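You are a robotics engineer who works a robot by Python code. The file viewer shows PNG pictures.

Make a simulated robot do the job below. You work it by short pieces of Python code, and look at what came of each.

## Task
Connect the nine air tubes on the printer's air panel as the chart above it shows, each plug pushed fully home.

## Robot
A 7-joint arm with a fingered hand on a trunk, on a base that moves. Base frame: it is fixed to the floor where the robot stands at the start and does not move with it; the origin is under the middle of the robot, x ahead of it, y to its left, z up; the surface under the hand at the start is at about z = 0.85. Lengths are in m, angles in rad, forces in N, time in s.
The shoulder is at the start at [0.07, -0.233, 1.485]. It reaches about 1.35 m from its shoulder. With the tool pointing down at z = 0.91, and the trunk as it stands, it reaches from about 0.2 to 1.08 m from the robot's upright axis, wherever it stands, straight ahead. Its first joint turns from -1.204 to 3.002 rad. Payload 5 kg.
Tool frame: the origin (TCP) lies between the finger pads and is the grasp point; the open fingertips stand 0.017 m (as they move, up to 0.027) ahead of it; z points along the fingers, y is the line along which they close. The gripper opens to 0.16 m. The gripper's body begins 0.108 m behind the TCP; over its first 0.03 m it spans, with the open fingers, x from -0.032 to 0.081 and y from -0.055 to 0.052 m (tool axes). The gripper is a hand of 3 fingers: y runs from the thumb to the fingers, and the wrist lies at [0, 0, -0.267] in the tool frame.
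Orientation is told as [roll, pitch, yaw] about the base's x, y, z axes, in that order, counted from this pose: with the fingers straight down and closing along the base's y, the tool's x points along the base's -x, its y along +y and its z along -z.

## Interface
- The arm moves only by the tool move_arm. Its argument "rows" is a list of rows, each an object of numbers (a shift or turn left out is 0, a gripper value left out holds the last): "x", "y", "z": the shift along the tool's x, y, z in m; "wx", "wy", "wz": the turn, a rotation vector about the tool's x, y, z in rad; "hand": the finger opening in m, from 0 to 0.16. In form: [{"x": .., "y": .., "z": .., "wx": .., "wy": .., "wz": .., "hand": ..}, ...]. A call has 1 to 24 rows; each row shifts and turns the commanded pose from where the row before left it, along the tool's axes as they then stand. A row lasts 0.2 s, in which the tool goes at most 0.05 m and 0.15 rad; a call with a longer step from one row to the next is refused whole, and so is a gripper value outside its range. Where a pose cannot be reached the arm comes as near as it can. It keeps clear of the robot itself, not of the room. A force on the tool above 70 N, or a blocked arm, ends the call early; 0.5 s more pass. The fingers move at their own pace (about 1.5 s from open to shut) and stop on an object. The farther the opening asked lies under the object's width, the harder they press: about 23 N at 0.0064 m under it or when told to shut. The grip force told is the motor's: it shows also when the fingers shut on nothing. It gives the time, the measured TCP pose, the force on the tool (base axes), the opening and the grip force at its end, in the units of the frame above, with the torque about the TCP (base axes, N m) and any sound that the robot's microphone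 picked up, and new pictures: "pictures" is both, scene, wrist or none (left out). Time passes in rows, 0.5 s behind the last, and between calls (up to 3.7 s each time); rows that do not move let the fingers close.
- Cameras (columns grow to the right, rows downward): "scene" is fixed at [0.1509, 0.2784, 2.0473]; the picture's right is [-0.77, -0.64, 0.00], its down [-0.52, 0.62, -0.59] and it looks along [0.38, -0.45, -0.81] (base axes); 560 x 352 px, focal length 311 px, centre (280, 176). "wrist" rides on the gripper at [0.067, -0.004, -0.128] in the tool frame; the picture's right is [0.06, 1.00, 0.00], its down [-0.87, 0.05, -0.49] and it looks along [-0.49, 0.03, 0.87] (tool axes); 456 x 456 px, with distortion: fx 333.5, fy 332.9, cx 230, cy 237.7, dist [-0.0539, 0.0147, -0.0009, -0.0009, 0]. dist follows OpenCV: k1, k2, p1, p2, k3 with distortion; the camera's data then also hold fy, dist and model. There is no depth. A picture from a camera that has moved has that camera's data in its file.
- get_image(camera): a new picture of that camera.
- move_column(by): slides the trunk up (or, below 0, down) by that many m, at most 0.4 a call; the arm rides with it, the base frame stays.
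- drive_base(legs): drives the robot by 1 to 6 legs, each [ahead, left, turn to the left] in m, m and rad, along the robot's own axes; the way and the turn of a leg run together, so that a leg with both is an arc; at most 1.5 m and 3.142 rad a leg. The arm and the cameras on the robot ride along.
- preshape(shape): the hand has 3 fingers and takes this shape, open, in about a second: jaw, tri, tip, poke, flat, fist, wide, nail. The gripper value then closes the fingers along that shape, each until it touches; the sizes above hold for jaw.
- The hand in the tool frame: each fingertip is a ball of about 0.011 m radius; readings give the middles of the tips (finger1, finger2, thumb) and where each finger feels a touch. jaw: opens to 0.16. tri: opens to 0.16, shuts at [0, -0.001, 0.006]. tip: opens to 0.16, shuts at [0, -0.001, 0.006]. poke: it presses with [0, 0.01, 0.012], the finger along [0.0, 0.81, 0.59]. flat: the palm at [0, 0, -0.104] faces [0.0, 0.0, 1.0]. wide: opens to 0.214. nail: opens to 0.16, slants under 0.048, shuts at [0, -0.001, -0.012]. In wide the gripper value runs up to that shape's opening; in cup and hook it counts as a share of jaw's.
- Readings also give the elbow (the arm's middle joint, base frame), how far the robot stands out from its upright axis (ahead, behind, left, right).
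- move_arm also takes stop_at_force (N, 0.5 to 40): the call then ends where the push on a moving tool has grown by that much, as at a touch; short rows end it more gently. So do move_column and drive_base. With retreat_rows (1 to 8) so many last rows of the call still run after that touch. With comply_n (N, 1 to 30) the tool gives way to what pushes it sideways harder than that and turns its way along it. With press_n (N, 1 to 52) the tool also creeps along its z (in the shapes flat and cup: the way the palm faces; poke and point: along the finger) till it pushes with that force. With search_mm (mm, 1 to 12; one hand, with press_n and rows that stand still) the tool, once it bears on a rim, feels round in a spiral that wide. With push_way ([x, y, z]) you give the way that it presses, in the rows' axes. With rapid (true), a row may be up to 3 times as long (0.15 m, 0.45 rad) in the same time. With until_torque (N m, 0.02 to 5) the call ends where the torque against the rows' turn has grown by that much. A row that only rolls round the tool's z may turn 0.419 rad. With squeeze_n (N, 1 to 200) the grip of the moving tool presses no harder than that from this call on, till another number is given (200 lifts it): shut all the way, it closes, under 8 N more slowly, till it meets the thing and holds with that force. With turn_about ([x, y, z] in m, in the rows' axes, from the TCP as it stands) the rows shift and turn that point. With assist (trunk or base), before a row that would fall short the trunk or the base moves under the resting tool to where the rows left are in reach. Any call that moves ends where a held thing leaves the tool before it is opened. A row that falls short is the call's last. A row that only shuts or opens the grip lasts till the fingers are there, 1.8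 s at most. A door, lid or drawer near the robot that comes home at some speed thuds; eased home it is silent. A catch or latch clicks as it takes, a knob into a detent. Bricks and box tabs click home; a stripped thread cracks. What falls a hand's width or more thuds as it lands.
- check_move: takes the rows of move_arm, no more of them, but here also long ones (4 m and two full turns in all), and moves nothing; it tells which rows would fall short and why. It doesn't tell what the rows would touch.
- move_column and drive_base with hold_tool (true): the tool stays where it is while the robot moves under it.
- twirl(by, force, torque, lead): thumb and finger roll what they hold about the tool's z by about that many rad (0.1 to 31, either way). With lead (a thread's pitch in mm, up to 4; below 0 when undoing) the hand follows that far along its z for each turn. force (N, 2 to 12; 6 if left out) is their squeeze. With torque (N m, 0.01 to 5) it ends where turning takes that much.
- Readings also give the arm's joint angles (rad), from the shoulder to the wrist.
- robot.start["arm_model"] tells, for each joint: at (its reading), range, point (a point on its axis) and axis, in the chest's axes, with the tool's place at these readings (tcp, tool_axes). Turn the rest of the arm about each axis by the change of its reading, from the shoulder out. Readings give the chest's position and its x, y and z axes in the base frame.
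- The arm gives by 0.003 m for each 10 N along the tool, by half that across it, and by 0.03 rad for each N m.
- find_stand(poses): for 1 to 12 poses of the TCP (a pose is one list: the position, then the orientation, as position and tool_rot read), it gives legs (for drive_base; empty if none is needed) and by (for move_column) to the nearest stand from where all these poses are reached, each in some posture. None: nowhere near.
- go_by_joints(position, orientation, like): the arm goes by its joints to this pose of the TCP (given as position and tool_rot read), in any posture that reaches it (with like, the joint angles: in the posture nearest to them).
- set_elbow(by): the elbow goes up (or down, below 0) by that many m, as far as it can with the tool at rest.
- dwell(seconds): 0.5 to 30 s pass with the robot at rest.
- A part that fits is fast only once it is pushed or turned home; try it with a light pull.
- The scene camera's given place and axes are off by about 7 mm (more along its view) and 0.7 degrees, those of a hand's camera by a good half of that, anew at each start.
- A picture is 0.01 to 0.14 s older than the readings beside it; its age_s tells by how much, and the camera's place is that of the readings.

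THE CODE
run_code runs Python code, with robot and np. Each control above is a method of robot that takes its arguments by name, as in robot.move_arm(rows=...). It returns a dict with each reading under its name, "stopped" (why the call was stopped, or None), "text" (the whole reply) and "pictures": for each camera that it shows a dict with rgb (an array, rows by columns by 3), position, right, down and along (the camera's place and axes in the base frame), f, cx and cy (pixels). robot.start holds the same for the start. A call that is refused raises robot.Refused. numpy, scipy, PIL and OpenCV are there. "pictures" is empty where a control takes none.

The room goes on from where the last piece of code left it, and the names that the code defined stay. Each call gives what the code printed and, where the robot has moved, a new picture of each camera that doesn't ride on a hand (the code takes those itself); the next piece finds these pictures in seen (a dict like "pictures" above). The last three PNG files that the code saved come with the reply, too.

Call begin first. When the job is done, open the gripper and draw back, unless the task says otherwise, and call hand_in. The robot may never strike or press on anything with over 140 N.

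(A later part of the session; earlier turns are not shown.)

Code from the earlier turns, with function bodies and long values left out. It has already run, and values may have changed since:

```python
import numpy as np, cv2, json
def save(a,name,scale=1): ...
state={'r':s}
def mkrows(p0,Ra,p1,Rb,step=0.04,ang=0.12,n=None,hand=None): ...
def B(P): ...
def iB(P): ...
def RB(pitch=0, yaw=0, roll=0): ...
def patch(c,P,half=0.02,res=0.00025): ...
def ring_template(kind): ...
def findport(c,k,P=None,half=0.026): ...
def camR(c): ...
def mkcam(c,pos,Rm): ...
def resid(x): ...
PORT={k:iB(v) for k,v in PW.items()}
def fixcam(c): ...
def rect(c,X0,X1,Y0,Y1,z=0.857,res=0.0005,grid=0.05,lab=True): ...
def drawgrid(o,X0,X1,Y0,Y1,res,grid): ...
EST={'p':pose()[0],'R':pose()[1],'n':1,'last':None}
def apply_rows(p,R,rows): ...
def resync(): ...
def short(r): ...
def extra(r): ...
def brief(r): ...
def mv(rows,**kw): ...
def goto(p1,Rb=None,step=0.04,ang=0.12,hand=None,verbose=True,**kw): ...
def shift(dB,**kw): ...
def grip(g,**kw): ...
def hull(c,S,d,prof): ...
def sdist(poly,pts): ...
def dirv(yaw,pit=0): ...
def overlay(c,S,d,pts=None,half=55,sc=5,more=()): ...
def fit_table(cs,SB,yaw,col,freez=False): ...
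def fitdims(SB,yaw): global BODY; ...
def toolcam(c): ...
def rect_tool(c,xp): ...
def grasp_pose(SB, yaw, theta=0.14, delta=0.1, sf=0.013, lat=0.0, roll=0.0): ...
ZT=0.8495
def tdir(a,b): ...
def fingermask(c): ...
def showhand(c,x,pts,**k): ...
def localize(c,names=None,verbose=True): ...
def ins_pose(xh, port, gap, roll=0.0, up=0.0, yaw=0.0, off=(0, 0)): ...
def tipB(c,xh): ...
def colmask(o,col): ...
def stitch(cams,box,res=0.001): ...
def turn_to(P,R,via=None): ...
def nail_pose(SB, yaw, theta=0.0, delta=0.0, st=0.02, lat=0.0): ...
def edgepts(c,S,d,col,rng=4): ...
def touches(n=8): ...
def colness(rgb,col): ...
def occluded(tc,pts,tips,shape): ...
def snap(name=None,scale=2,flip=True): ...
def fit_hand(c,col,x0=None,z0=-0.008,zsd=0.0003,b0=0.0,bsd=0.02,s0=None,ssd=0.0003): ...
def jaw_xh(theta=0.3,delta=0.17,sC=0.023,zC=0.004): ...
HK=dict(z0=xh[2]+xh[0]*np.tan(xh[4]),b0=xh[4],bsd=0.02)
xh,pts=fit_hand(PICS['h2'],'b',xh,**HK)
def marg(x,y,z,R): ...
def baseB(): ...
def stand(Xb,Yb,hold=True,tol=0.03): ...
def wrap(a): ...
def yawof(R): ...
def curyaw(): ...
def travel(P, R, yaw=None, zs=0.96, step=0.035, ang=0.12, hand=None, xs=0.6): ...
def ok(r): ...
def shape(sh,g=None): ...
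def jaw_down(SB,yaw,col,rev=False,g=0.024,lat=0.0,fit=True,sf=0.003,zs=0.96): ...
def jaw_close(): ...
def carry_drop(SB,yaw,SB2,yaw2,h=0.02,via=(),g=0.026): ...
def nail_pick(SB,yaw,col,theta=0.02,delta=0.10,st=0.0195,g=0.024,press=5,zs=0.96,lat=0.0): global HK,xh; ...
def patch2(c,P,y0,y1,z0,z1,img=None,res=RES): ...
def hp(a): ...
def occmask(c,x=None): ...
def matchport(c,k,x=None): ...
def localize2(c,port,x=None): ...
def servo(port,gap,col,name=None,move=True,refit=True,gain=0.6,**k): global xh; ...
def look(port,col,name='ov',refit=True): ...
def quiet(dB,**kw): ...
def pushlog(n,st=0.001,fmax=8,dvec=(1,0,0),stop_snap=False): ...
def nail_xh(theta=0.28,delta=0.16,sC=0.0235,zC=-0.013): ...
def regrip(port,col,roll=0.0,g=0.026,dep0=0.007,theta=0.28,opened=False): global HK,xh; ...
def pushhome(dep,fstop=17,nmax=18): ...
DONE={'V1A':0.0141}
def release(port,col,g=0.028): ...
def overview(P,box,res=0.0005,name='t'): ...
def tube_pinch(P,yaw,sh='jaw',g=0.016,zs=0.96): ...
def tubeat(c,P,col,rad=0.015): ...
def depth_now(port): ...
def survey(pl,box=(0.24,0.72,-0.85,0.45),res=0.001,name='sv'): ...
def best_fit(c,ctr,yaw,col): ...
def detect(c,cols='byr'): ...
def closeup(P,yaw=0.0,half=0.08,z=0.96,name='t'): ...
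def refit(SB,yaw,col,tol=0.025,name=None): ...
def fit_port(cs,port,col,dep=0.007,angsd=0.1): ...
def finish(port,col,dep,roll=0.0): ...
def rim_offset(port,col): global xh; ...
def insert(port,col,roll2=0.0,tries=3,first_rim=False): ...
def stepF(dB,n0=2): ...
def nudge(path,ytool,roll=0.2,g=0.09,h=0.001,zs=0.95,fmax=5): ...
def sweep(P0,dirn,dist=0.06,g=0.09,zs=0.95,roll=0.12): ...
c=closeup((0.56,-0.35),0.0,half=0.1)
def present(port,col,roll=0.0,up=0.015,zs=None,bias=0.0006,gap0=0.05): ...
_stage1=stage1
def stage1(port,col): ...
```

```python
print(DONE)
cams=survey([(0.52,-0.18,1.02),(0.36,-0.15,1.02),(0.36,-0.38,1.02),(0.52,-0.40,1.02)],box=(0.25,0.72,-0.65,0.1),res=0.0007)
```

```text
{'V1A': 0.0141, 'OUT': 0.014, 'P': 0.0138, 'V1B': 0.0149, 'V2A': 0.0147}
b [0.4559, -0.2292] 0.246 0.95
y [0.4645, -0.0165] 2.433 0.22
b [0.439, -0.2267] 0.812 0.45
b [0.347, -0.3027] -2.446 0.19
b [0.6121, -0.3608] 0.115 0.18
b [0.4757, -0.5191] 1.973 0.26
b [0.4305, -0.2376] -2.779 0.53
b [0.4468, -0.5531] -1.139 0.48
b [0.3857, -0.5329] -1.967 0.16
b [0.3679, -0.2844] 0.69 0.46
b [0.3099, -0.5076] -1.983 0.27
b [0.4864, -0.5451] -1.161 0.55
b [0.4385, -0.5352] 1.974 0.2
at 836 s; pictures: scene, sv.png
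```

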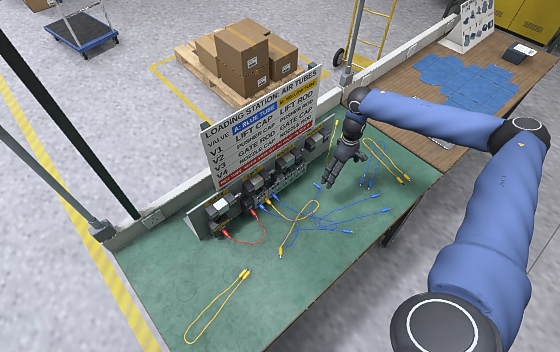

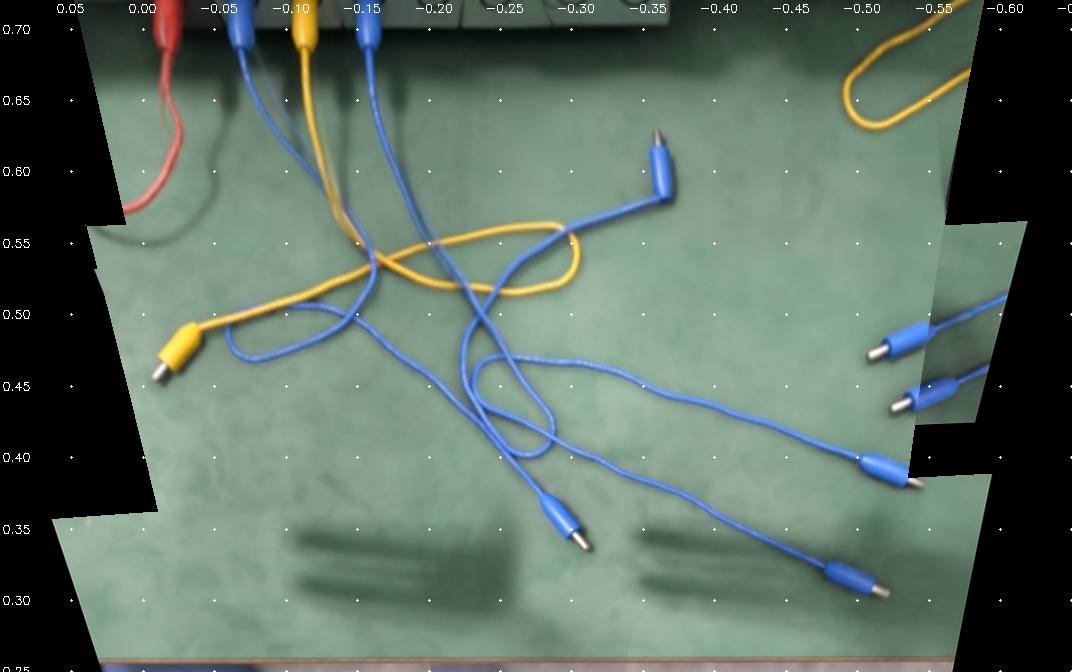

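```python
nail_pick((0.347,-0.303),-2.446,'b',st=0.0205)
K=present('LC','b',roll=0.0,zs=1.0)
print(insert('LC','b',0.0))
```

```text
plug [ 0.3467 -0.3033  0.8565 -2.4494] err 0.25 n 91
plug [ 0.3472 -0.3031  0.8565 -2.4519] err 0.22 n 112
down B [ 0.3659 -0.2905  0.8487] F [-0.   0.3  6. ] T [ 0.01 -0.1  -0.02] gap 0.0242 grip 0.2 stop None {'mean force': [-0.39, 0.02, 3.78], 'touch': [[0.0199, 0.0175, -0.0016], None, [-0.0002, -0.0247, -0.0011]]}
shut B [ 0.3657 -0.2902  0.8482] F [-0.6  0.7  6.4] T [ 0.01 -0.04  0.03] gap 0.0077 grip 4.9 stop None {'mean force': [0.38, -0.44, 4.56], 'touch': [[0.013, 0.0082, -0.0066], [-0.0154, 0.0075, -0.0081], [0.0008, -0.0113, -0.0071]]}
on bench [-0.0222 -0.002  -0.0083 -0.0904  0.0279]
lift B [ 0.3647 -0.2908  0.863 ] F [0.5 0.3 0. ] T [ 0.   -0.01 -0.01] gap 0.0072 grip 5.0 stop None {'touch': [[0.0111, 0.0035, -0.0098], [-0.0142, 0.004, -0.0094], [-0.0015, -0.0068, -0.0096]]}
lifted [-0.0223 -0.0021 -0.0076 -0.0993  0.0268]
at standoff F [-0.5 -0.4  0.3] [1.389, 1.054, -1.688, 1.916, -1.307, -0.211, 0.763]
n 1 0.95 xh [-0.0223 -0.002  -0.0079 -0.0974  0.0257] tip-port mm [-49.7   0.2   0.6] dir [1.    0.001 0.018] gap 0.0071
n 1 0.95 xh [-0.0223 -0.0018 -0.0079 -0.0906  0.0235] tip-port mm [-15.7   0.5   0.5] dir [1.    0.009 0.018] gap 0.0061
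n 1 0.93 xh [-0.0223 -0.0019 -0.0077 -0.0942  0.0224] tip-port mm [-6.2 -0.8 -0.3] dir [ 1.    -0.004  0.011] gap 0.0058
n 1 0.92 xh [-0.0223 -0.0019 -0.0078 -0.0943  0.0224] tip-port mm [-4.1 -0.3  0.3] dir [ 1.    -0.004  0.012] gap 0.0058
stage1 -2.8:0.1 -0.4:0.3 0.7:0.4 1.5:0.4 2.1:1.2 2.1:1.3 2.7:2.8 4.8:3.8 5.5:4.4 6.0:3.4 6.7:2.8 8.3:5.8 | F [-5.8  0.7  0.2] T [-0.02 -0.06  0.01] 0.0051 None
in by [ 0.0077  0.0204  0.0296  0.     -0.    ] 0.96
sits 1 0.96 [ 0.0081 -0.0044  0.0397  0.      0.    ]
regrip B [ 0.6573 -0.0559  1.004 ] F [ 0.6 -0.9  0.2] T [-0.02 -0.   -0.01] gap 0.0042 grip 15.8 stop None {'mean force': [0.02, -0.66, -0.02], 'touch': [[0.0109, 0.0029, -0.0147], [-0.0138, 0.0019, -0.0105], [-0.0019, -0.0097, -0.0141]]}
push 3.0 4.9 7.0 8.6 10.4 11.8 9.0 9.0*snap 10.1 12.0 13.7 16.0 20.7 | moved 6.6 mm [-20.7  -0.2   1.1] [-0.02 -0.21  0.06] [[0.0114, 0.0023, -0.0138], [-0.0185, 0.0021, -0.0082], [-0.0016, -0.01, -0.0141]]
LC depth 1 [ 0.0141 -0.0166  0.0022  0.0001  0.    ]
True
at 901 s; pictures: scene, i1.png, ov.png, ov2.png
```

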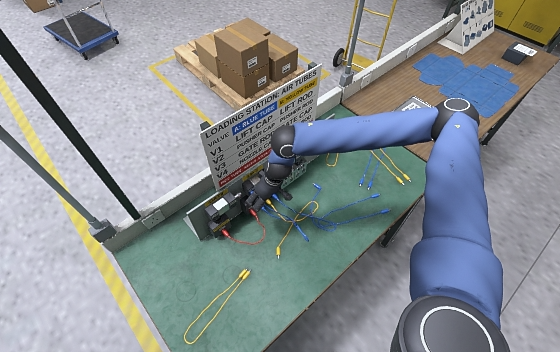

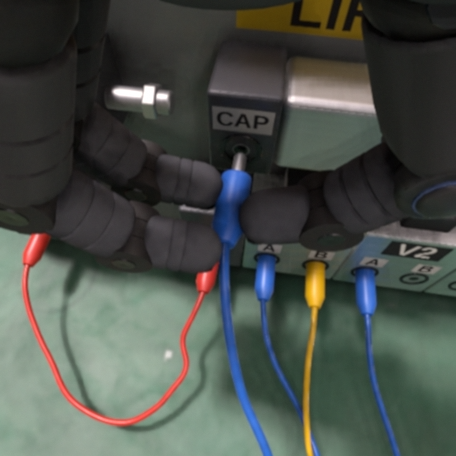

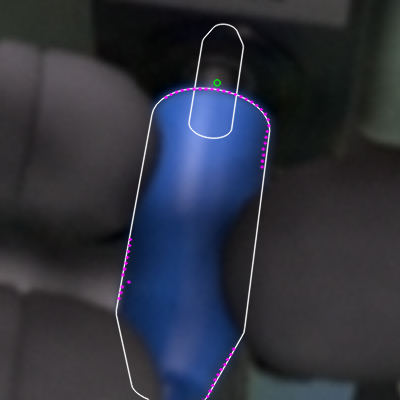

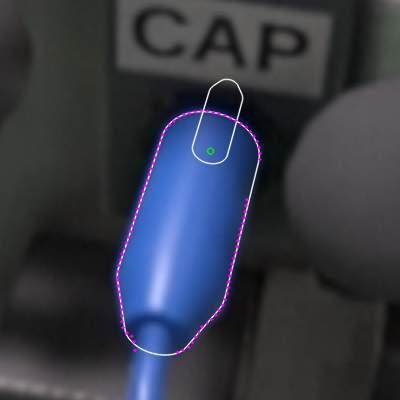

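```python
def clear_out():
    p=iB(EST['p']); ok(goto(B([min(p[0],0.6),p[1],max(p[2],1.08)]),verbose=False)); ok(goto(B([0.45,p[1],max(p[2],1.08)]),RB(0),verbose=False))
clear_out()
ok(goto(B([0.45,-0.4,1.05]),verbose=False))
stand(-0.08,-0.1)
cams=survey([(0.36,-0.45,1.02),(0.36,-0.68,1.02),(0.55,-0.72,1.02),(0.52,-0.45,1.02)],box=(0.25,0.85,-0.92,-0.2),res=0.0008)
```

```text
base [-0.087 -0.096] tool [ 0.451 -0.404  1.047] None [] [1.478, 1.033, -1.777, 2.276, -1.381, -0.229, 1.248]
b [0.6127, -0.3588] 0.114 0.25
b [0.4757, -0.5189] 1.978 0.25
b [0.4391, -0.5347] 1.965 0.19
b [0.3857, -0.5336] -1.966 0.15
b [0.3074, -0.5022] -1.982 0.13
y [0.7203, -0.5799] -0.985 0.0
y [0.6721, -0.5144] 2.16 0.66
b [0.3955, -0.5087] 1.177 0.36
b [0.3173, -0.4781] 1.172 0.61
y [0.6579, -0.5746] 2.245 0.0
y [0.354, -0.6691] 2.929 0.29
y [0.344, -0.7075] 2.913 0.28
y [0.6976, -0.5609] 2.216 0.38
y [0.5362, -0.9099] 2.88 0.38
b [0.4855, -0.5444] -1.159 0.43
b [0.4486, -0.5602] -1.164 0.39
at 924 s; pictures: scene, sv.png
```

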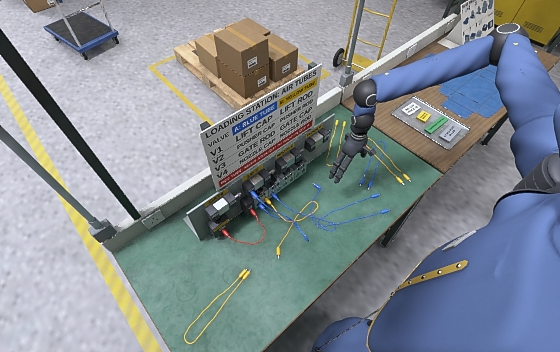

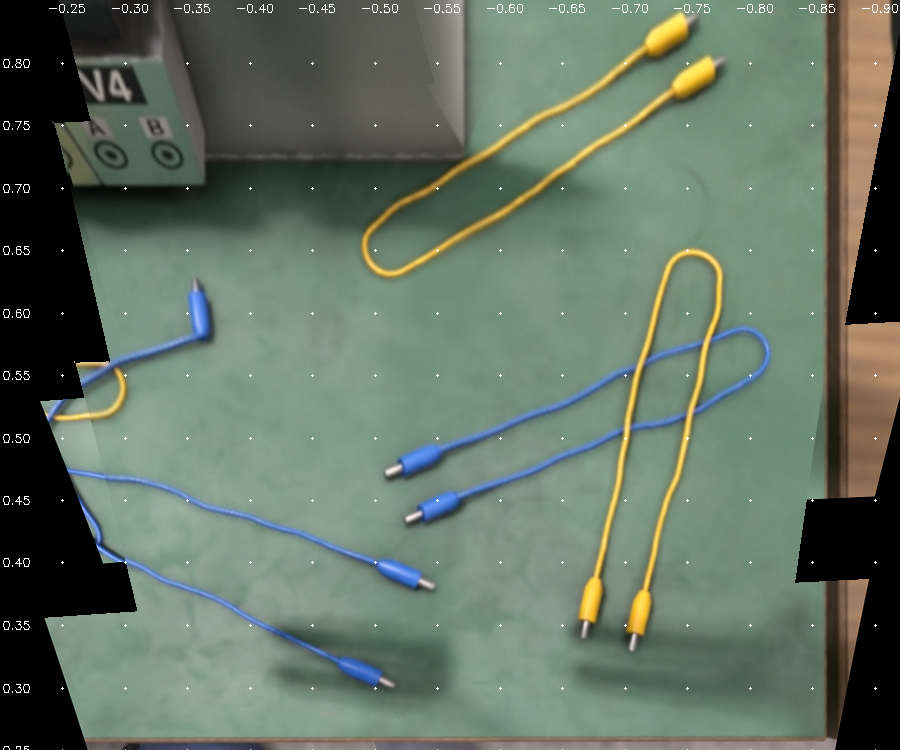

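```python
ok(goto(B([0.45,-0.42,1.02]),verbose=False)); stand(-0.08,0.12)
nudge([(0.609,-0.338),(0.606,-0.355),(0.592,-0.378)],ytool=-0.3)
c=closeup((0.57,-0.38),0.0,half=0.1); ds=detect(c,'b'); print(ds)
```

```text
base [-0.078  0.12 ] tool [ 0.451 -0.416  1.021] None [] [1.576, 1.401, -1.925, 2.082, -1.267, -0.171, 0.667]
touch height 0.0001 None [ 0.8 -0.4 -0.2]
[('b', array([ 0.6002, -0.4004]), -0.439, 0.37)]
at 948 s; pictures: scene, t.png
```

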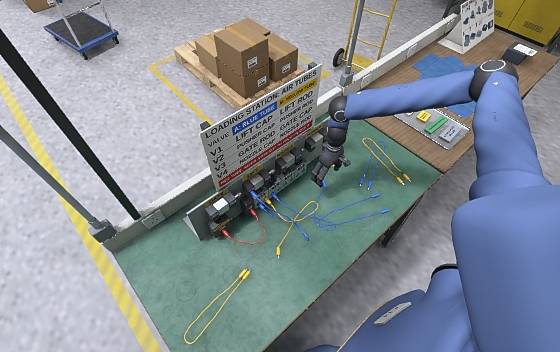

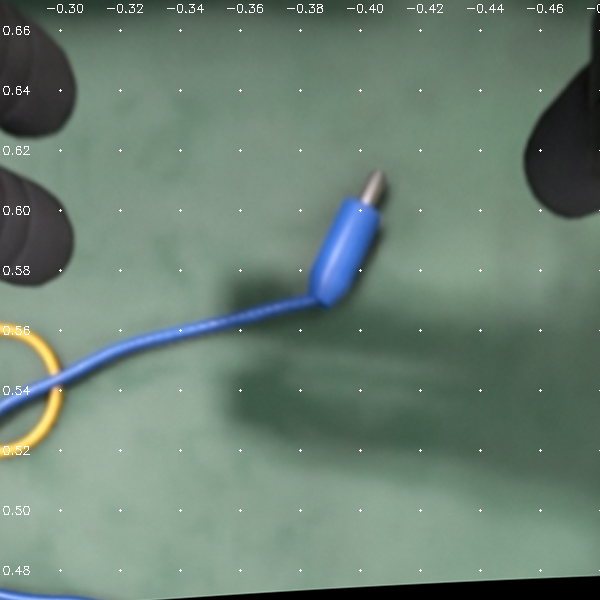

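```python
def put_down(SB,yaw,zs=0.92,via=None):
    d=tdir(xh[3],xh[4]); R=RB(0.0,yaw-xh[3]); p=B([SB[0],SB[1],ZT+0.007])-R@xh[:3]; p[2]=0.8505
    if via is not None: ok(travel(B([via[0],via[1],zs]),RB(0,via[2]),yaw=via[2],zs=zs,step=0.02,ang=0.1))
    ok(travel(p+[0,0,0.012],R,yaw=yaw-xh[3],zs=zs,step=0.02,ang=0.1))
    r=goto(p,R,step=0.003,stop_at_force=3,verbose=False); print('put',brief(r)); grip(0.026); shift([0,0,0.08],step=0.02,verbose=False)
nail_pick((0.6002,-0.4004),-0.439,'b',st=0.0185,delta=0.06)
put_down((0.32,-0.20),-2.4,zs=0.93)
cams=survey([(0.36,-0.2,1.02),(0.42,-0.40,1.02)],box=(0.25,0.72,-0.65,0.05),res=0.0008)
```

```text
plug [ 0.5994 -0.4002  0.8565 -0.443 ] err 0.26 n 92
plug [ 0.6    -0.4006  0.8565 -0.4475] err 0.26 n 113
down B [ 0.5831 -0.3901  0.8489] F [ 0.9 -1.2  5.3] T [ 0.02  0.08 -0.02] gap 0.0245 grip 0.0 stop None {'mean force': [-0.12, -0.43, 3.58], 'touch': [[0.02, 0.0173, -0.0026], None, [0.0013, -0.0239, -0.0011]]}
shut B [ 0.5835 -0.3901  0.8484] F [-0.4 -0.8  4.4] T [0.   0.05 0.  ] gap 0.0098 grip 5.0 stop None {'mean force': [0.41, 0.44, 4.32], 'touch': [[0.0129, 0.0055, -0.0052], [-0.0175, 0.0069, -0.0105], [0.0019, -0.0146, -0.0065]]}
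on bench [-0.0332 -0.0036 -0.0085 -0.1223  0.0197]
lift B [ 0.5828 -0.3897  0.8617] F [-0.6  0.1  0.4] T [ 0.02 -0.01 -0.02] gap 0.0083 grip 5.1 stop None {'touch': [[0.0116, 0.0009, -0.0098], [-0.0173, 0.0071, -0.0102], [0.0024, -0.0101, -0.0104]]}
lifted [-0.0332 -0.0053 -0.0077 -0.2045  0.0203]
B [ 0.3789 -0.2071  0.9276] F [ 0.8  0.2 -0.3] T [-0.03 -0.06 -0.04] gap 0.0078 grip 5.0 stop None {'touch': [[0.0114, 0.0004, -0.0108], [-0.0171, 0.0067, -0.0098], [0.0021, -0.0088, -0.0091]], 'out of reach, approached as far as the arm can': 'row 8 (row 8: joint 5, 7 at its end (1 is at the shoulder); short by 0.015 m and 0.087 rad)'}
Traceback (most recent call last):
  File "code87", line 8, in <module>
    put_down((0.32,-0.20),-2.4,zs=0.93)
    ~~~~~~~~^^^^^^^^^^^^^^^^^^^^^^^^^^^
  File "code87", line 5, in put_down
    ok(travel(p+[0,0,0.012],R,yaw=yaw-xh[3],zs=zs,step=0.02,ang=0.1))
    ~~^^^^^^^^^^^^^^^^^^^^^^^^^^^^^^^^^^^^^^^^^^^^^^^^^^^^^^^^^^^^^^^
  File "code54", line 3, in ok
    if r['stopped'] or short(r): raise RuntimeError('stop: %s %s'%(r['stopped'],short(r)))
                                 ^^^^^^^^^^^^^^^^^^^^^^^^^^^^^^^^^^^^^^^^^^^^^^^^^^^^^^^^^
RuntimeError: stop: None ['out of reach, approached as far as the arm can: row 8 (row 8: joint 5, 7 at its end (1 is at the shoulder); short by 0.015 m and 0.087 rad)']
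at 969 s; pictures: scene, ov.png
```

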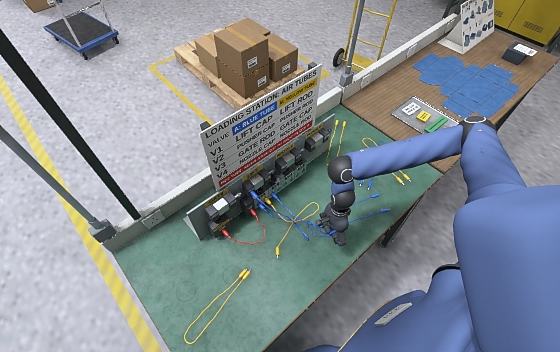

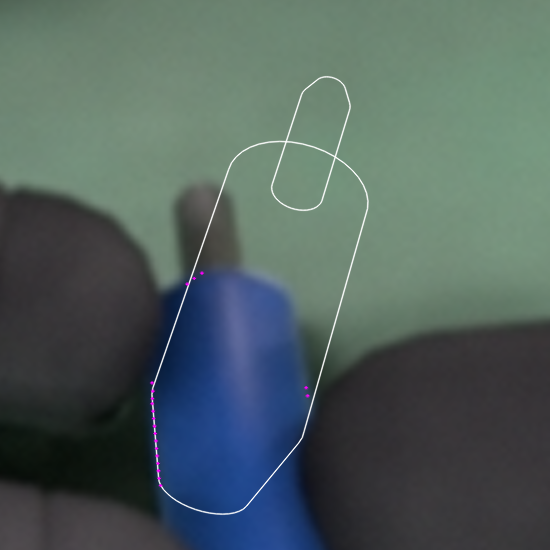

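```python
y=curyaw()+0.15; print(y)
ok(goto(B([0.335,-0.19,0.90]),RB(0,y),step=0.02)); ok(goto(B([0.335,-0.19,0.862]),step=0.02,verbose=False))
r=goto(B([0.335,-0.19,0.8505]),step=0.003,stop_at_force=3); grip(0.026); shift([0,0,0.08],step=0.02,verbose=False)
cams=survey([(0.36,-0.25,1.02),(0.42,-0.42,1.02)],box=(0.25,0.72,-0.65,0.05),res=0.0008)
```

```text
-1.781331784807075
B [ 0.3347 -0.1921  0.9003] F [ 0.2 -0.5  0.2] T [ 0.03  0.01 -0.02] gap 0.0078 grip 5.0 stop None {'touch': [[0.0111, 0.0013, -0.0102], [-0.0171, 0.0068, -0.0103], [0.0023, -0.0097, -0.0103]]}
B [ 0.3345 -0.1908  0.8507] F [ 0.4 -0.6 -0.9] T [ 0.03 -0.03  0.01] gap 0.0078 grip 5.3 stop None {'touch': [[0.0111, 0.0008, -0.0097], [-0.0167, 0.0073, -0.0106], [0.0025, -0.0084, -0.0093]]}
B [ 0.3342 -0.1934  0.9685] F [0.5 0.3 0.4] T [ 0.    0.04 -0.02] gap 0.025 grip 0.0 stop None {'out of reach, approached as far as the arm can': 'row 2 (row 2: joint 5, 7 at its end (1 is at the shoulder); short by 0.02 m and 0.017 rad)'}
Traceback (most recent call last):
  File "code88", line 5, in <module>
    cams=survey([(0.36,-0.25,1.02),(0.42,-0.42,1.02)],box=(0.25,0.72,-0.65,0.05),res=0.0008)
  File "code69", line 5, in survey
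    ok(travel(B(P),RB(-0.1 if P[0]<0.5 else 0.0),yaw=0,zs=P[2],xs=0.56))
    ~~^^^^^^^^^^^^^^^^^^^^^^^^^^^^^^^^^^^^^^^^^^^^^^^^^^^^^^^^^^^^^^^^^^
  File "code54", line 3, in ok
    if r['stopped'] or short(r): raise RuntimeError('stop: %s %s'%(r['stopped'],short(r)))
                                 ^^^^^^^^^^^^^^^^^^^^^^^^^^^^^^^^^^^^^^^^^^^^^^^^^^^^^^^^^
RuntimeError: stop: None ['out of reach, approached as far as the arm can: row 2 (row 2: joint 5, 7 at its end (1 is at the shoulder); short by 0.02 m and 0.017 rad)']
at 975 s; pictures: scene
```

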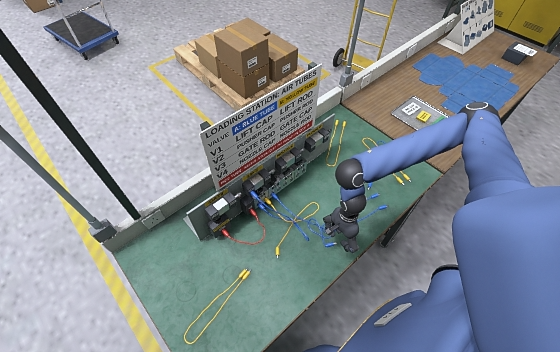

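```python
ok(goto(B([0.38,-0.38,0.97]),RB(0,-1.0),verbose=False))
cams=survey([(0.37,-0.33,1.02),(0.42,-0.5,1.02)],box=(0.25,0.72,-0.75,-0.05),res=0.0008)
```

```text
b [0.4629, -0.1916] 2.914 0.74
b [0.3878, -0.5307] -1.866 0.13
b [0.3611, -0.2043] -2.049 0.6
b [0.3259, -0.509] -1.987 0.13
b [0.4761, -0.5191] 1.973 0.26
b [0.4391, -0.535] 1.974 0.31
y [0.3535, -0.6678] 2.925 0.17
at 984 s; pictures: scene, sv.png
```

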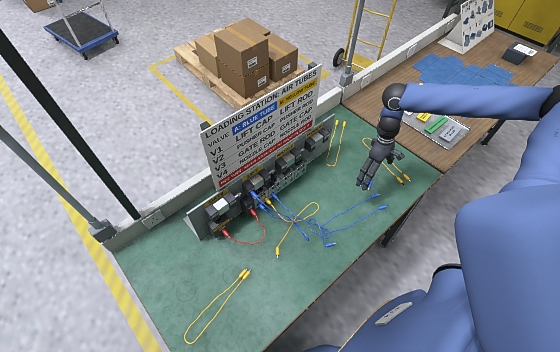

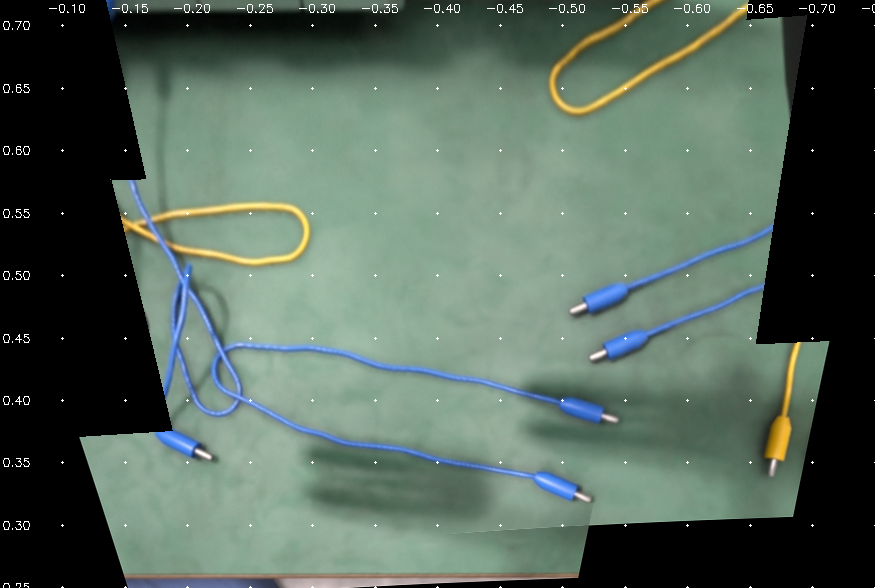

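```python
stand(-0.08,-0.02)
sweep((0.3645,-0.691),-1.78,0.045)
c=closeup((0.36,-0.70),0.0,half=0.1); ds=detect(c,'y'); print(ds)
```

```text
base [-0.085 -0.017] tool [ 0.422 -0.499  1.02 ] None [] [1.143, 1.326, -1.44, 2.135, -1.456, -0.175, 0.812]
tip heights [0.0014]
[('y', array([ 0.355 , -0.6692]), 2.933, 0.6), ('y', array([ 0.3385, -0.7495]), 3.09, 0.55)]
at 1003 s; pictures: scene, t.png
```

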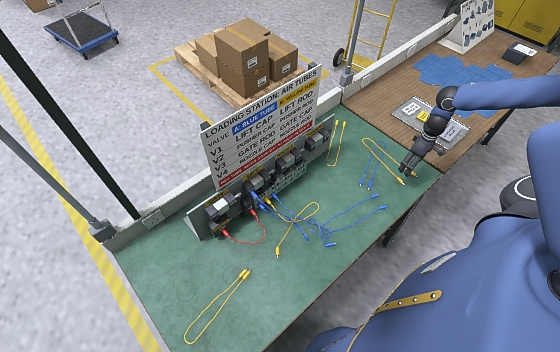

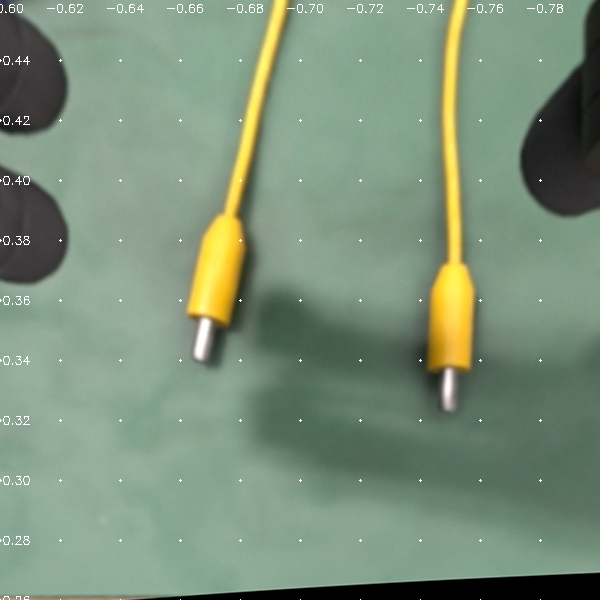

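```python
nail_pick((0.354,-0.669),2.93,'y',st=0.0205)
def lead(P,yaw,z=0.95):
    r=ok(travel(B([P[0],P[1],z]),RB(0,yaw),yaw=yaw,zs=z,step=0.02,ang=0.1)); print('lead',np.round(iB(r['position']),3),np.round(iB(r['force']),1),r['finger_gap'],r['grip_force'],bool(r.get('touch')))
lead((0.56,-0.58),1.7); lead((0.58,-0.36),1.2)
stand(-0.08,0.22)
K=present('V2B','y',roll=0.42,zs=0.95)
```

```text
plug [ 0.3527 -0.6694  0.8565  2.93  ] err 0.22 n 90
plug [ 0.3536 -0.6711  0.8565  2.9268] err 0.15 n 113
down B [ 0.3759 -0.6766  0.8488] F [ 0.3 -0.3  5.3] T [-0.09 -0.02  0.02] gap 0.0242 grip 0.1 stop None {'mean force': [-0.05, -0.51, 3.79], 'touch': [[0.0184, 0.0187, -0.0015], [-0.0099, 0.0176, -0.0012], [0.0001, -0.0233, -0.0002]]}
shut B [ 0.3763 -0.677   0.8486] F [-0.3  0.5  4.4] T [-0.01 -0.01  0.03] gap 0.007 grip 5.2 stop None {'mean force': [-0.39, -0.6, 4.49], 'touch': [[0.0132, 0.0068, -0.004], [-0.0154, 0.0053, -0.0086], [0.0019, -0.011, -0.0073]]}
on bench [-0.0239 -0.0014 -0.0083 -0.0082  0.0272]
lift B [ 0.3762 -0.676   0.8635] F [ 0.7 -0.4  0.2] T [ 0.03 -0.01  0.02] gap 0.0054 grip 3.6 stop None {'touch': [[0.0085, 0.0029, -0.0097], [-0.0151, 0.0053, -0.0097], [-0.0003, -0.0071, -0.0098]]}
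lifted [-0.024  -0.0017 -0.0083 -0.0531  0.0232]
lead [ 0.56  -0.58   0.948] [-0.2 -0.1 -0.2] 0.0045 3.7 True
lead [ 0.581 -0.361  0.948] [-0.1 -0.  -0.7] 0.0045 3.7 True
base [-0.075  0.22 ] tool [ 0.58  -0.361  0.948] None [] [1.319, 1.225, -1.716, 1.7, -1.206, -0.141, -0.733]
at standoff F [-0.6  0.2 -0.1] [1.08, 1.159, -1.566, 1.681, -0.916, 0.113, 0.415]
n 2 0.97 xh [-0.024  -0.0018 -0.0078 -0.0718  0.0234] tip-port mm [-50.1  -2.    0.2] dir [ 1.    -0.019  0.009] gap 0.0044
n 2 0.97 xh [-0.024  -0.0018 -0.0077 -0.0735  0.0232] tip-port mm [-16.2   0.6   0.2] dir [ 1.    -0.001  0.017] gap 0.0042
n 2 0.95 xh [-0.024  -0.0021 -0.0076 -0.0834  0.0239] tip-port mm [-6.2 -0.4 -0.2] dir [ 1.    -0.01   0.012] gap 0.0042
n 2 0.96 xh [-0.024  -0.0021 -0.0076 -0.0833  0.0249] tip-port mm [-3.9 -0.6  0. ] dir [ 1.    -0.001  0.011] gap 0.0042
at 1043 s; pictures: scene, ov.png, i1.png
```

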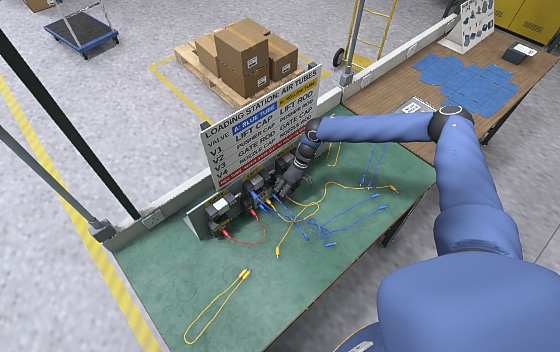

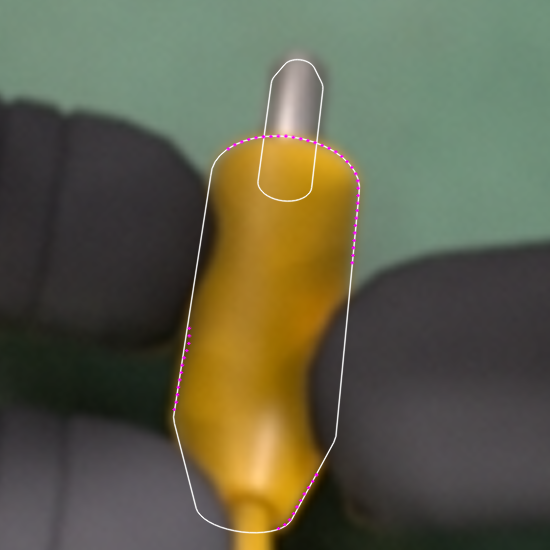

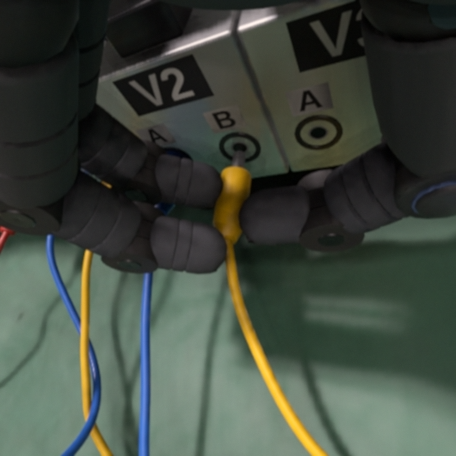

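```python
okk=insert('V2B','y',0.52); print(okk)
if okk:
    clear_out()
    cams=survey([(0.37,-0.3,1.03),(0.40,-0.55,1.02),(0.54,-0.5,1.02)],box=(0.25,0.75,-0.85,-0.05),res=0.0009)
```

```text
stage1 -0.7:0.2 -0.1:-0.0 0.8:0.2 2.5:0.7 2.9:1.2 4.1:2.3 4.2:3.0 5.4:4.6 6.7:2.7 7.7:3.7 | F [-3.7  0.3  0.8] T [-0.03 -0.02  0.  ] 0.0041 None
in by [0.0076 0.0183 0.0118 0.0001 0.    ] 0.95
sits 2 0.95 [0.0075 0.0006 0.0102 0.0001 0.0002]
regrip B [ 0.6589 -0.1899  0.8882] F [-0.3  0.7 -0.3] T [-0.03  0.03 -0.02] gap 0.0045 grip 16.2 stop None {'mean force': [0.21, 0.09, 0.06], 'touch': [[0.01, 0.0029, -0.0155], [-0.0135, 0.0025, -0.0112], [-0.0026, -0.0091, -0.0139]]}
push 2.7 4.4 6.2 6.6 9.2 11.4 9.4 8.6*snap 9.1 9.7 11.3 14.1 17.3 | moved 6.9 mm [-17.3   0.3   1.3] [ 0.   -0.24 -0.11] [[0.0099, 0.003, -0.015], [-0.0163, 0.0034, -0.0084], [-0.002, -0.0076, -0.0146]]
V2B depth 1 [ 0.0147 -0.0096 -0.009   0.0002  0.0001]
True
b [0.4776, -0.1978] 3.013 0.87
b [0.3877, -0.5316] -1.882 0.2
b [0.3598, -0.2062] -2.041 0.5
b [0.3383, -0.4827] 1.143 0.59
b [0.4749, -0.5184] 1.981 0.11
b [0.4382, -0.5339] 1.97 0.53
b [0.3254, -0.5089] -1.99 0.18
y [0.7077, -0.5633] -0.98 0.0
y [0.346, -0.6067] 3.09 0.34
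at 1086 s; pictures: scene, ov.png, ov2.png, sv.png
```

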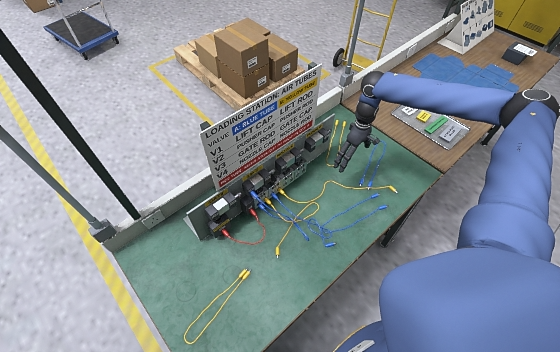

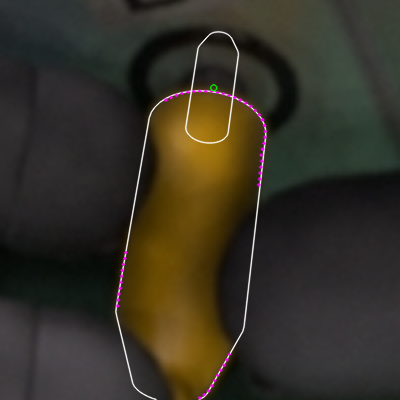

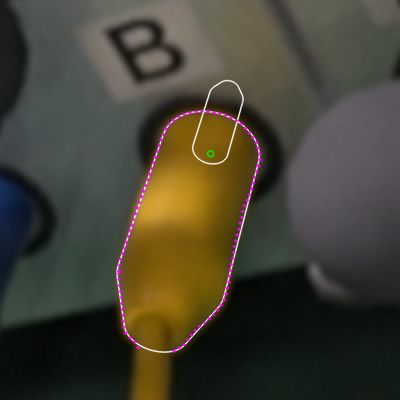

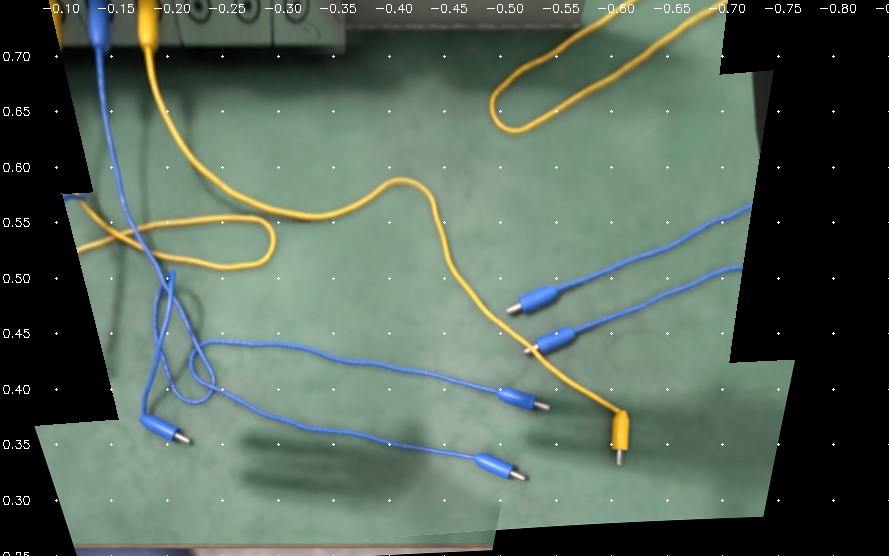

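```python
nail_pick((0.3254,-0.5089),-1.99,'b',st=0.0205,g=0.022)
lead((0.33,-0.60),-1.7,z=0.93); lead((0.45,-0.42),-0.3,z=0.97)
K=present('V3A','b',roll=0.42,zs=0.96)
okk=insert('V3A','b',0.52); print(okk)
```

```text
plug [ 0.3256 -0.5107  0.8565 -1.9868] err 0.2 n 92
plug [ 0.3267 -0.5105  0.8565 -1.9887] err 0.21 n 112
down B [ 0.3365 -0.4898  0.8483] F [-0.4  0.9  6. ] T [ 0.08 -0.05  0.  ] gap 0.0219 grip 0.0 stop None {'mean force': [-0.38, 0.46, 3.71], 'touch': [[0.0192, 0.0161, -0.0024], None, [0.001, -0.0221, -0.0006]]}
shut B [ 0.3366 -0.4898  0.8479] F [-0.6 -0.1  4. ] T [ 0.01 -0.05  0.02] gap 0.008 grip 5.2 stop None {'mean force': [0.42, -0.3, 4.36], 'touch': [[0.0136, 0.0078, -0.0051], [-0.0153, 0.0073, -0.0062], [-0.0001, -0.01, -0.0097]]}
on bench [-0.0224 -0.0013 -0.0084 -0.0343  0.0271]
lift B [ 0.3368 -0.4922  0.8617] F [-0.5  0.5 -0.4] T [-0.01 -0.04  0.02] gap 0.0075 grip 4.8 stop None {'touch': [[0.0114, 0.0034, -0.0097], [-0.015, 0.0049, -0.0094], [-0.0002, -0.0071, -0.0114]]}
lifted [-0.0225 -0.0012 -0.0082 -0.0414  0.0254]
lead [ 0.329 -0.6    0.93 ] [0.8 0.4 0.2] 0.0073 3.2 True
lead [ 0.451 -0.419  0.968] [-0.1 -0.   0. ] 0.0072 3.7 True
at standoff F [-0.2 -0.7  0.3] [0.958, 1.173, -1.4, 1.62, -0.981, 0.129, 0.34]
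n 2 0.97 xh [-0.0224 -0.0015 -0.0087 -0.0511  0.0197] tip-port mm [-49.8  -0.6   0.4] dir [ 1.    -0.014  0.015] gap 0.0072
n 2 0.97 xh [-0.0225 -0.0015 -0.0084 -0.0521  0.022 ] tip-port mm [-16.7  -1.2   0.8] dir [1.    0.003 0.011] gap 0.0059
n 2 0.95 xh [-0.0225 -0.0015 -0.008  -0.0509  0.0264] tip-port mm [-6.5 -1.2  0.4] dir [1.    0.008 0.014] gap 0.0057
n 2 0.95 xh [-0.0225 -0.0016 -0.008  -0.0516  0.026 ] tip-port mm [-4.2 -0.1  0.5] dir [ 1.    -0.002  0.013] gap 0.0057
stage1 -1.5:0.0 -0.1:-0.3 0.1:0.2 1.1:0.3 1.5:0.1 3.6:2.1 3.7:2.4 5.4:3.2 4.3:4.6 6.5:3.4 7.4:3.3 | F [-3.3 -0.2  0.5] T [ 0.01 -0.01 -0.02] 0.005 None
in by [ 0.007  -0.0007  0.014   0.0002  0.    ] 0.96
sits 2 0.97 [ 0.0068 -0.0118  0.0243  0.      0.0001]
regrip B [ 0.6586 -0.2287  0.8884] F [-1.1  0.1  0.5] T [ 0.   -0.08 -0.02] gap 0.0037 grip 16.3 stop None {'mean force': [-1.31, 0.16, -0.22], 'touch': [[0.0115, 0.0028, -0.0127], [-0.0149, 0.0026, -0.0111], [-0.0005, -0.0088, -0.0126]]}
push 3.0 3.3 8.1 8.4 10.0 11.8 13.4 13.9 12.2 10.7*snap 10.4 14.2 14.3 15.1 18.9 | moved 7.1 mm [-18.9   0.7   0.3] [ 0.02 -0.16 -0.05] [[0.0113, 0.0026, -0.0141], [-0.0168, 0.003, -0.0083], [-0.0005, -0.0092, -0.0138]]
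V3A depth 1 [ 0.0146 -0.0186 -0.0075  0.0002  0.0002]
True
at 1155 s; pictures: scene, i1.png, ov.png, ov2.png
```

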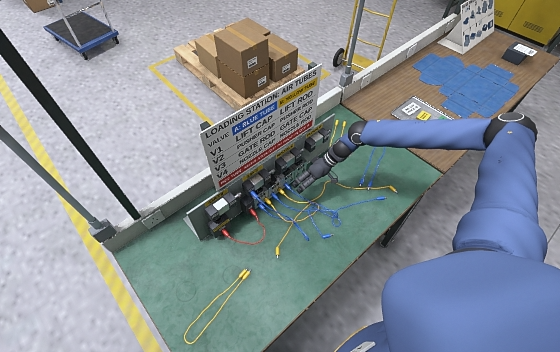

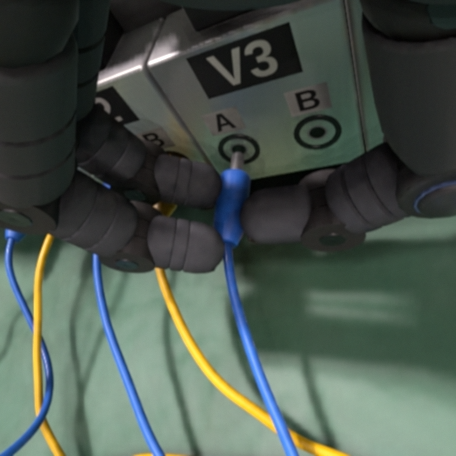

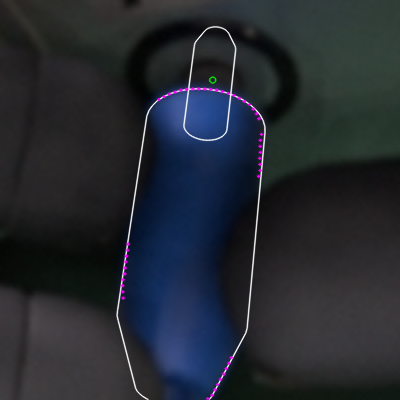

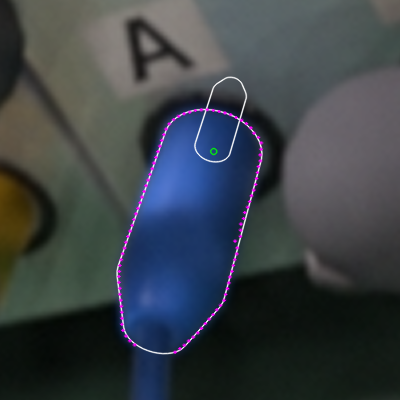

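```python
clear_out(); ok(goto(B([0.45,-0.1,1.08]),verbose=False)); stand(-0.08,0.45)
cams=survey([(0.40,-0.2,1.04),(0.42,-0.02,1.04),(0.45,0.16,1.04)],box=(0.25,0.72,-0.45,0.35),res=0.0008)
```

```text
base [-0.077  0.45 ] tool [ 0.451 -0.097  1.082] None [] [1.588, 1.433, -1.841, 2.101, -1.351, -0.133, 0.67]
b [0.6852, -0.0382] 0.614 0.72
b [0.394, -0.2263] -2.038 0.2
r [0.6866, -0.0217] -2.854 0.66
b [0.5227, -0.1547] 3.027 0.48
b [0.4678, -0.1494] -0.118 0.54
y [0.4723, -0.0067] 2.431 0.27
at 1171 s; pictures: scene, sv.png
```

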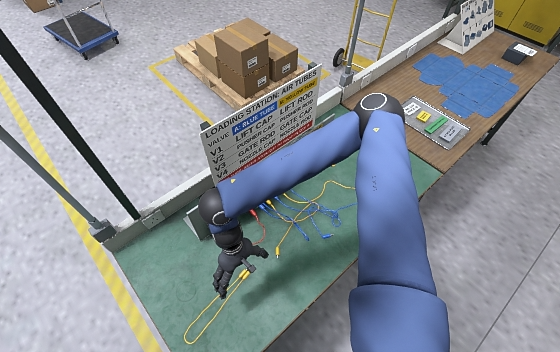

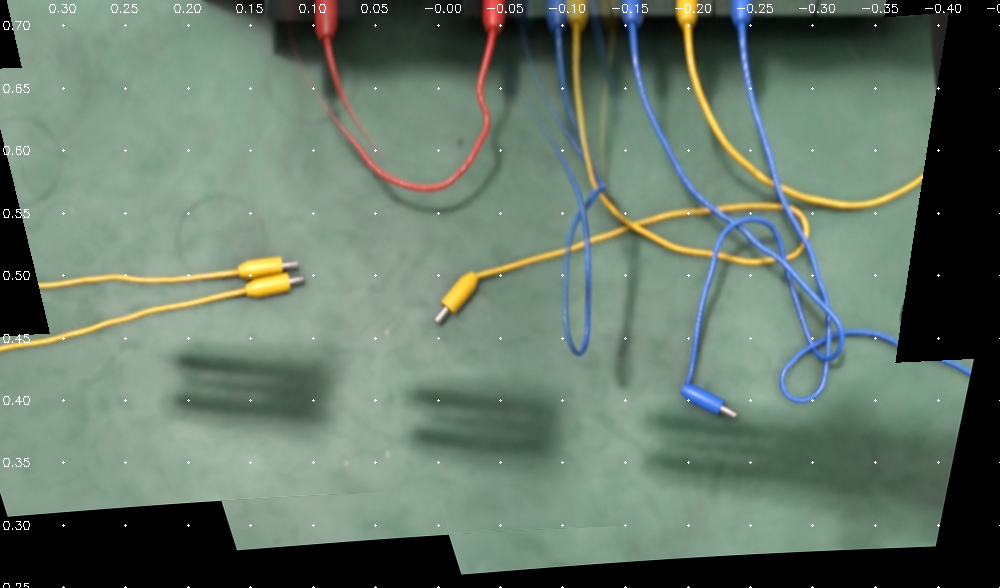

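```python
nail_pick((0.4723,-0.0067),2.431,'y',st=0.020)
lead((0.36,-0.10),2.4,z=0.90); lead((0.37,-0.18),1.6,z=0.95); lead((0.48,-0.18),0.4,z=1.03)
K=present('LR','y',roll=0.0,zs=1.02)
okk=insert('LR','y',0.0); print(okk)
```

```text
plug [ 0.4708 -0.0081  0.8565  2.4349] err 0.29 n 92
plug [ 0.4716 -0.0077  0.8565  2.4344] err 0.19 n 112
down B [ 0.4881 -0.023   0.8487] F [-2.6  0.8  3.6] T [-0.13 -0.04 -0.05] gap 0.0245 grip 0.0 stop None {'mean force': [-0.49, -0.02, 3.8], 'touch': [[0.0202, 0.0184, -0.0028], [-0.0101, 0.017, -0.0009], None]}
shut B [ 0.4883 -0.0225  0.8483] F [ 1.1 -1.1  4.9] T [-0.01 -0.01 -0.01] gap 0.0077 grip 4.9 stop None {'mean force': [-0.37, -0.49, 4.59], 'touch': [[0.0127, 0.0088, -0.0057], [-0.0146, 0.0057, -0.0081], [-0.0009, -0.0093, -0.0085]]}
on bench [-0.0216 -0.0029 -0.0085 -0.1261  0.0264]
lift B [ 0.4875 -0.0225  0.8627] F [-0.9 -0.1  0.2] T [-0.02 -0.   -0.02] gap 0.0073 grip 5.5 stop None {'touch': [[0.0111, 0.0052, -0.0105], [-0.0147, 0.0041, -0.0109], [-0.0013, -0.008, -0.0106]]}
lifted [-0.0217 -0.0029 -0.0076 -0.142   0.0263]
lead [ 0.359 -0.099  0.899] [ 0.4  1.  -0.1] 0.0073 4.9 True
lead [ 0.371 -0.182  0.95 ] [-0.6 -0.1  0.3] 0.0072 4.7 True
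lead [ 0.48  -0.178  1.03 ] [ 0.2  0.1 -0.5] 0.0046 3.7 True
at standoff F [0.7 0.1 1.2] [1.466, 1.246, -1.785, 1.719, -1.225, -0.103, 0.328]
n 1 0.95 xh [-0.0217 -0.0035 -0.008  -0.1627  0.0179] tip-port mm [-50.2  -0.6   2.1] dir [ 0.999 -0.022  0.026] gap 0.0045
n 1 0.92 xh [-0.0217 -0.0036 -0.0081 -0.1567  0.021 ] tip-port mm [-15.3   0.    0.1] dir [1.    0.003 0.014] gap 0.0045
n 1 0.9 xh [-0.0217 -0.0036 -0.0081 -0.1591  0.0201] tip-port mm [-5.2 -0.2  0.2] dir [1.    0.    0.014] gap 0.0045
stage1 -2.8:0.3 -1.1:-0.2 -0.5:0.2 0.6:0.3 1.2:0.9 3.6:1.1 4.0:2.2 2.8:3.7 3.7:6.3 4.2:7.2 | F [-7.2  0.2 -0.4] T [-0.04 -0.08  0.04] 0.0037 None
in by [ 0.003   0.0244  0.0339 -0.     -0.0001] 0.91
stuck part way
False
at 1215 s; pictures: scene, i1.png, ov.png
```

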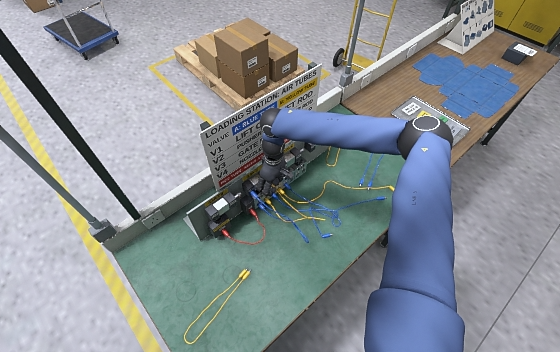

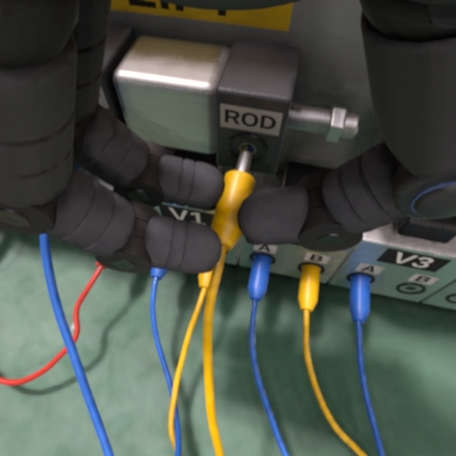

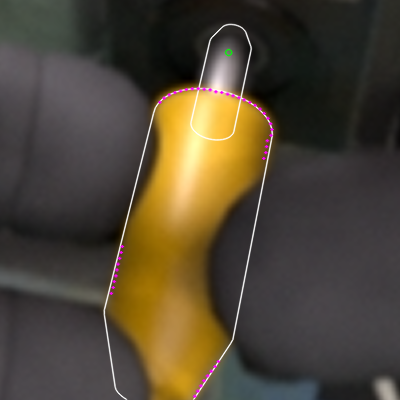

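```python
r,F=stepF([-0.002,0,0],n0=1); print(F,brief(r))
T,Ft=touches(8); print(np.round(T,4),np.round(Ft,4))
c=snap()
for kw in [HK,dict(z0=-0.008,zsd=0.002,b0=0.0,bsd=0.3),dict(z0=-0.0075,zsd=0.0003,b0=0.0,bsd=0.3)]:
    xa,pts=fit_hand(c,'y',xh,**kw); print(np.round(xa,4))
c=localize2(c,'LR',xa); t,d=tipB(c,xa); print(np.round((t-PORT['LR'])*1000,1),np.round(d,3))
save(overlay(c,B(t-0.014*d),B(d),pts,more=[B(PORT['LR'])],half=60,sc=5),'ov.png')
```

```text
[-4.09154698  0.81224582 -0.09      ] B [ 0.6523 -0.1425  1.006 ] F [-4.1  0.7  0.3] T [ 0.01 -0.05  0.03] gap 0.0037 grip 8.3 stop None {'mean force': [-3.94, 1.37, -0.09], 'touch': [[0.0105, 0.0042, -0.0061], [-0.0136, 0.004, -0.0103], [-0.0012, -0.0066, -0.0092]]}
[[ 0.0103  0.0037 -0.0061]
 [-0.0141  0.0038 -0.0101]
 [-0.0019 -0.0071 -0.01  ]] [[ 0.0151  0.011  -0.0124]
 [-0.0146  0.0129 -0.0106]
 [-0.0002 -0.0158 -0.0132]]
[-0.0217 -0.0026 -0.0079 -0.1215  0.018 ]
[-0.0226 -0.0027 -0.0072 -0.1269 -0.0376]
[-0.0221 -0.0027 -0.0075 -0.1229 -0.0035]
[ 3.8  0.2 -0.9] [0.999 0.037 0.038]
at 1218 s; pictures: scene, ov.png
```

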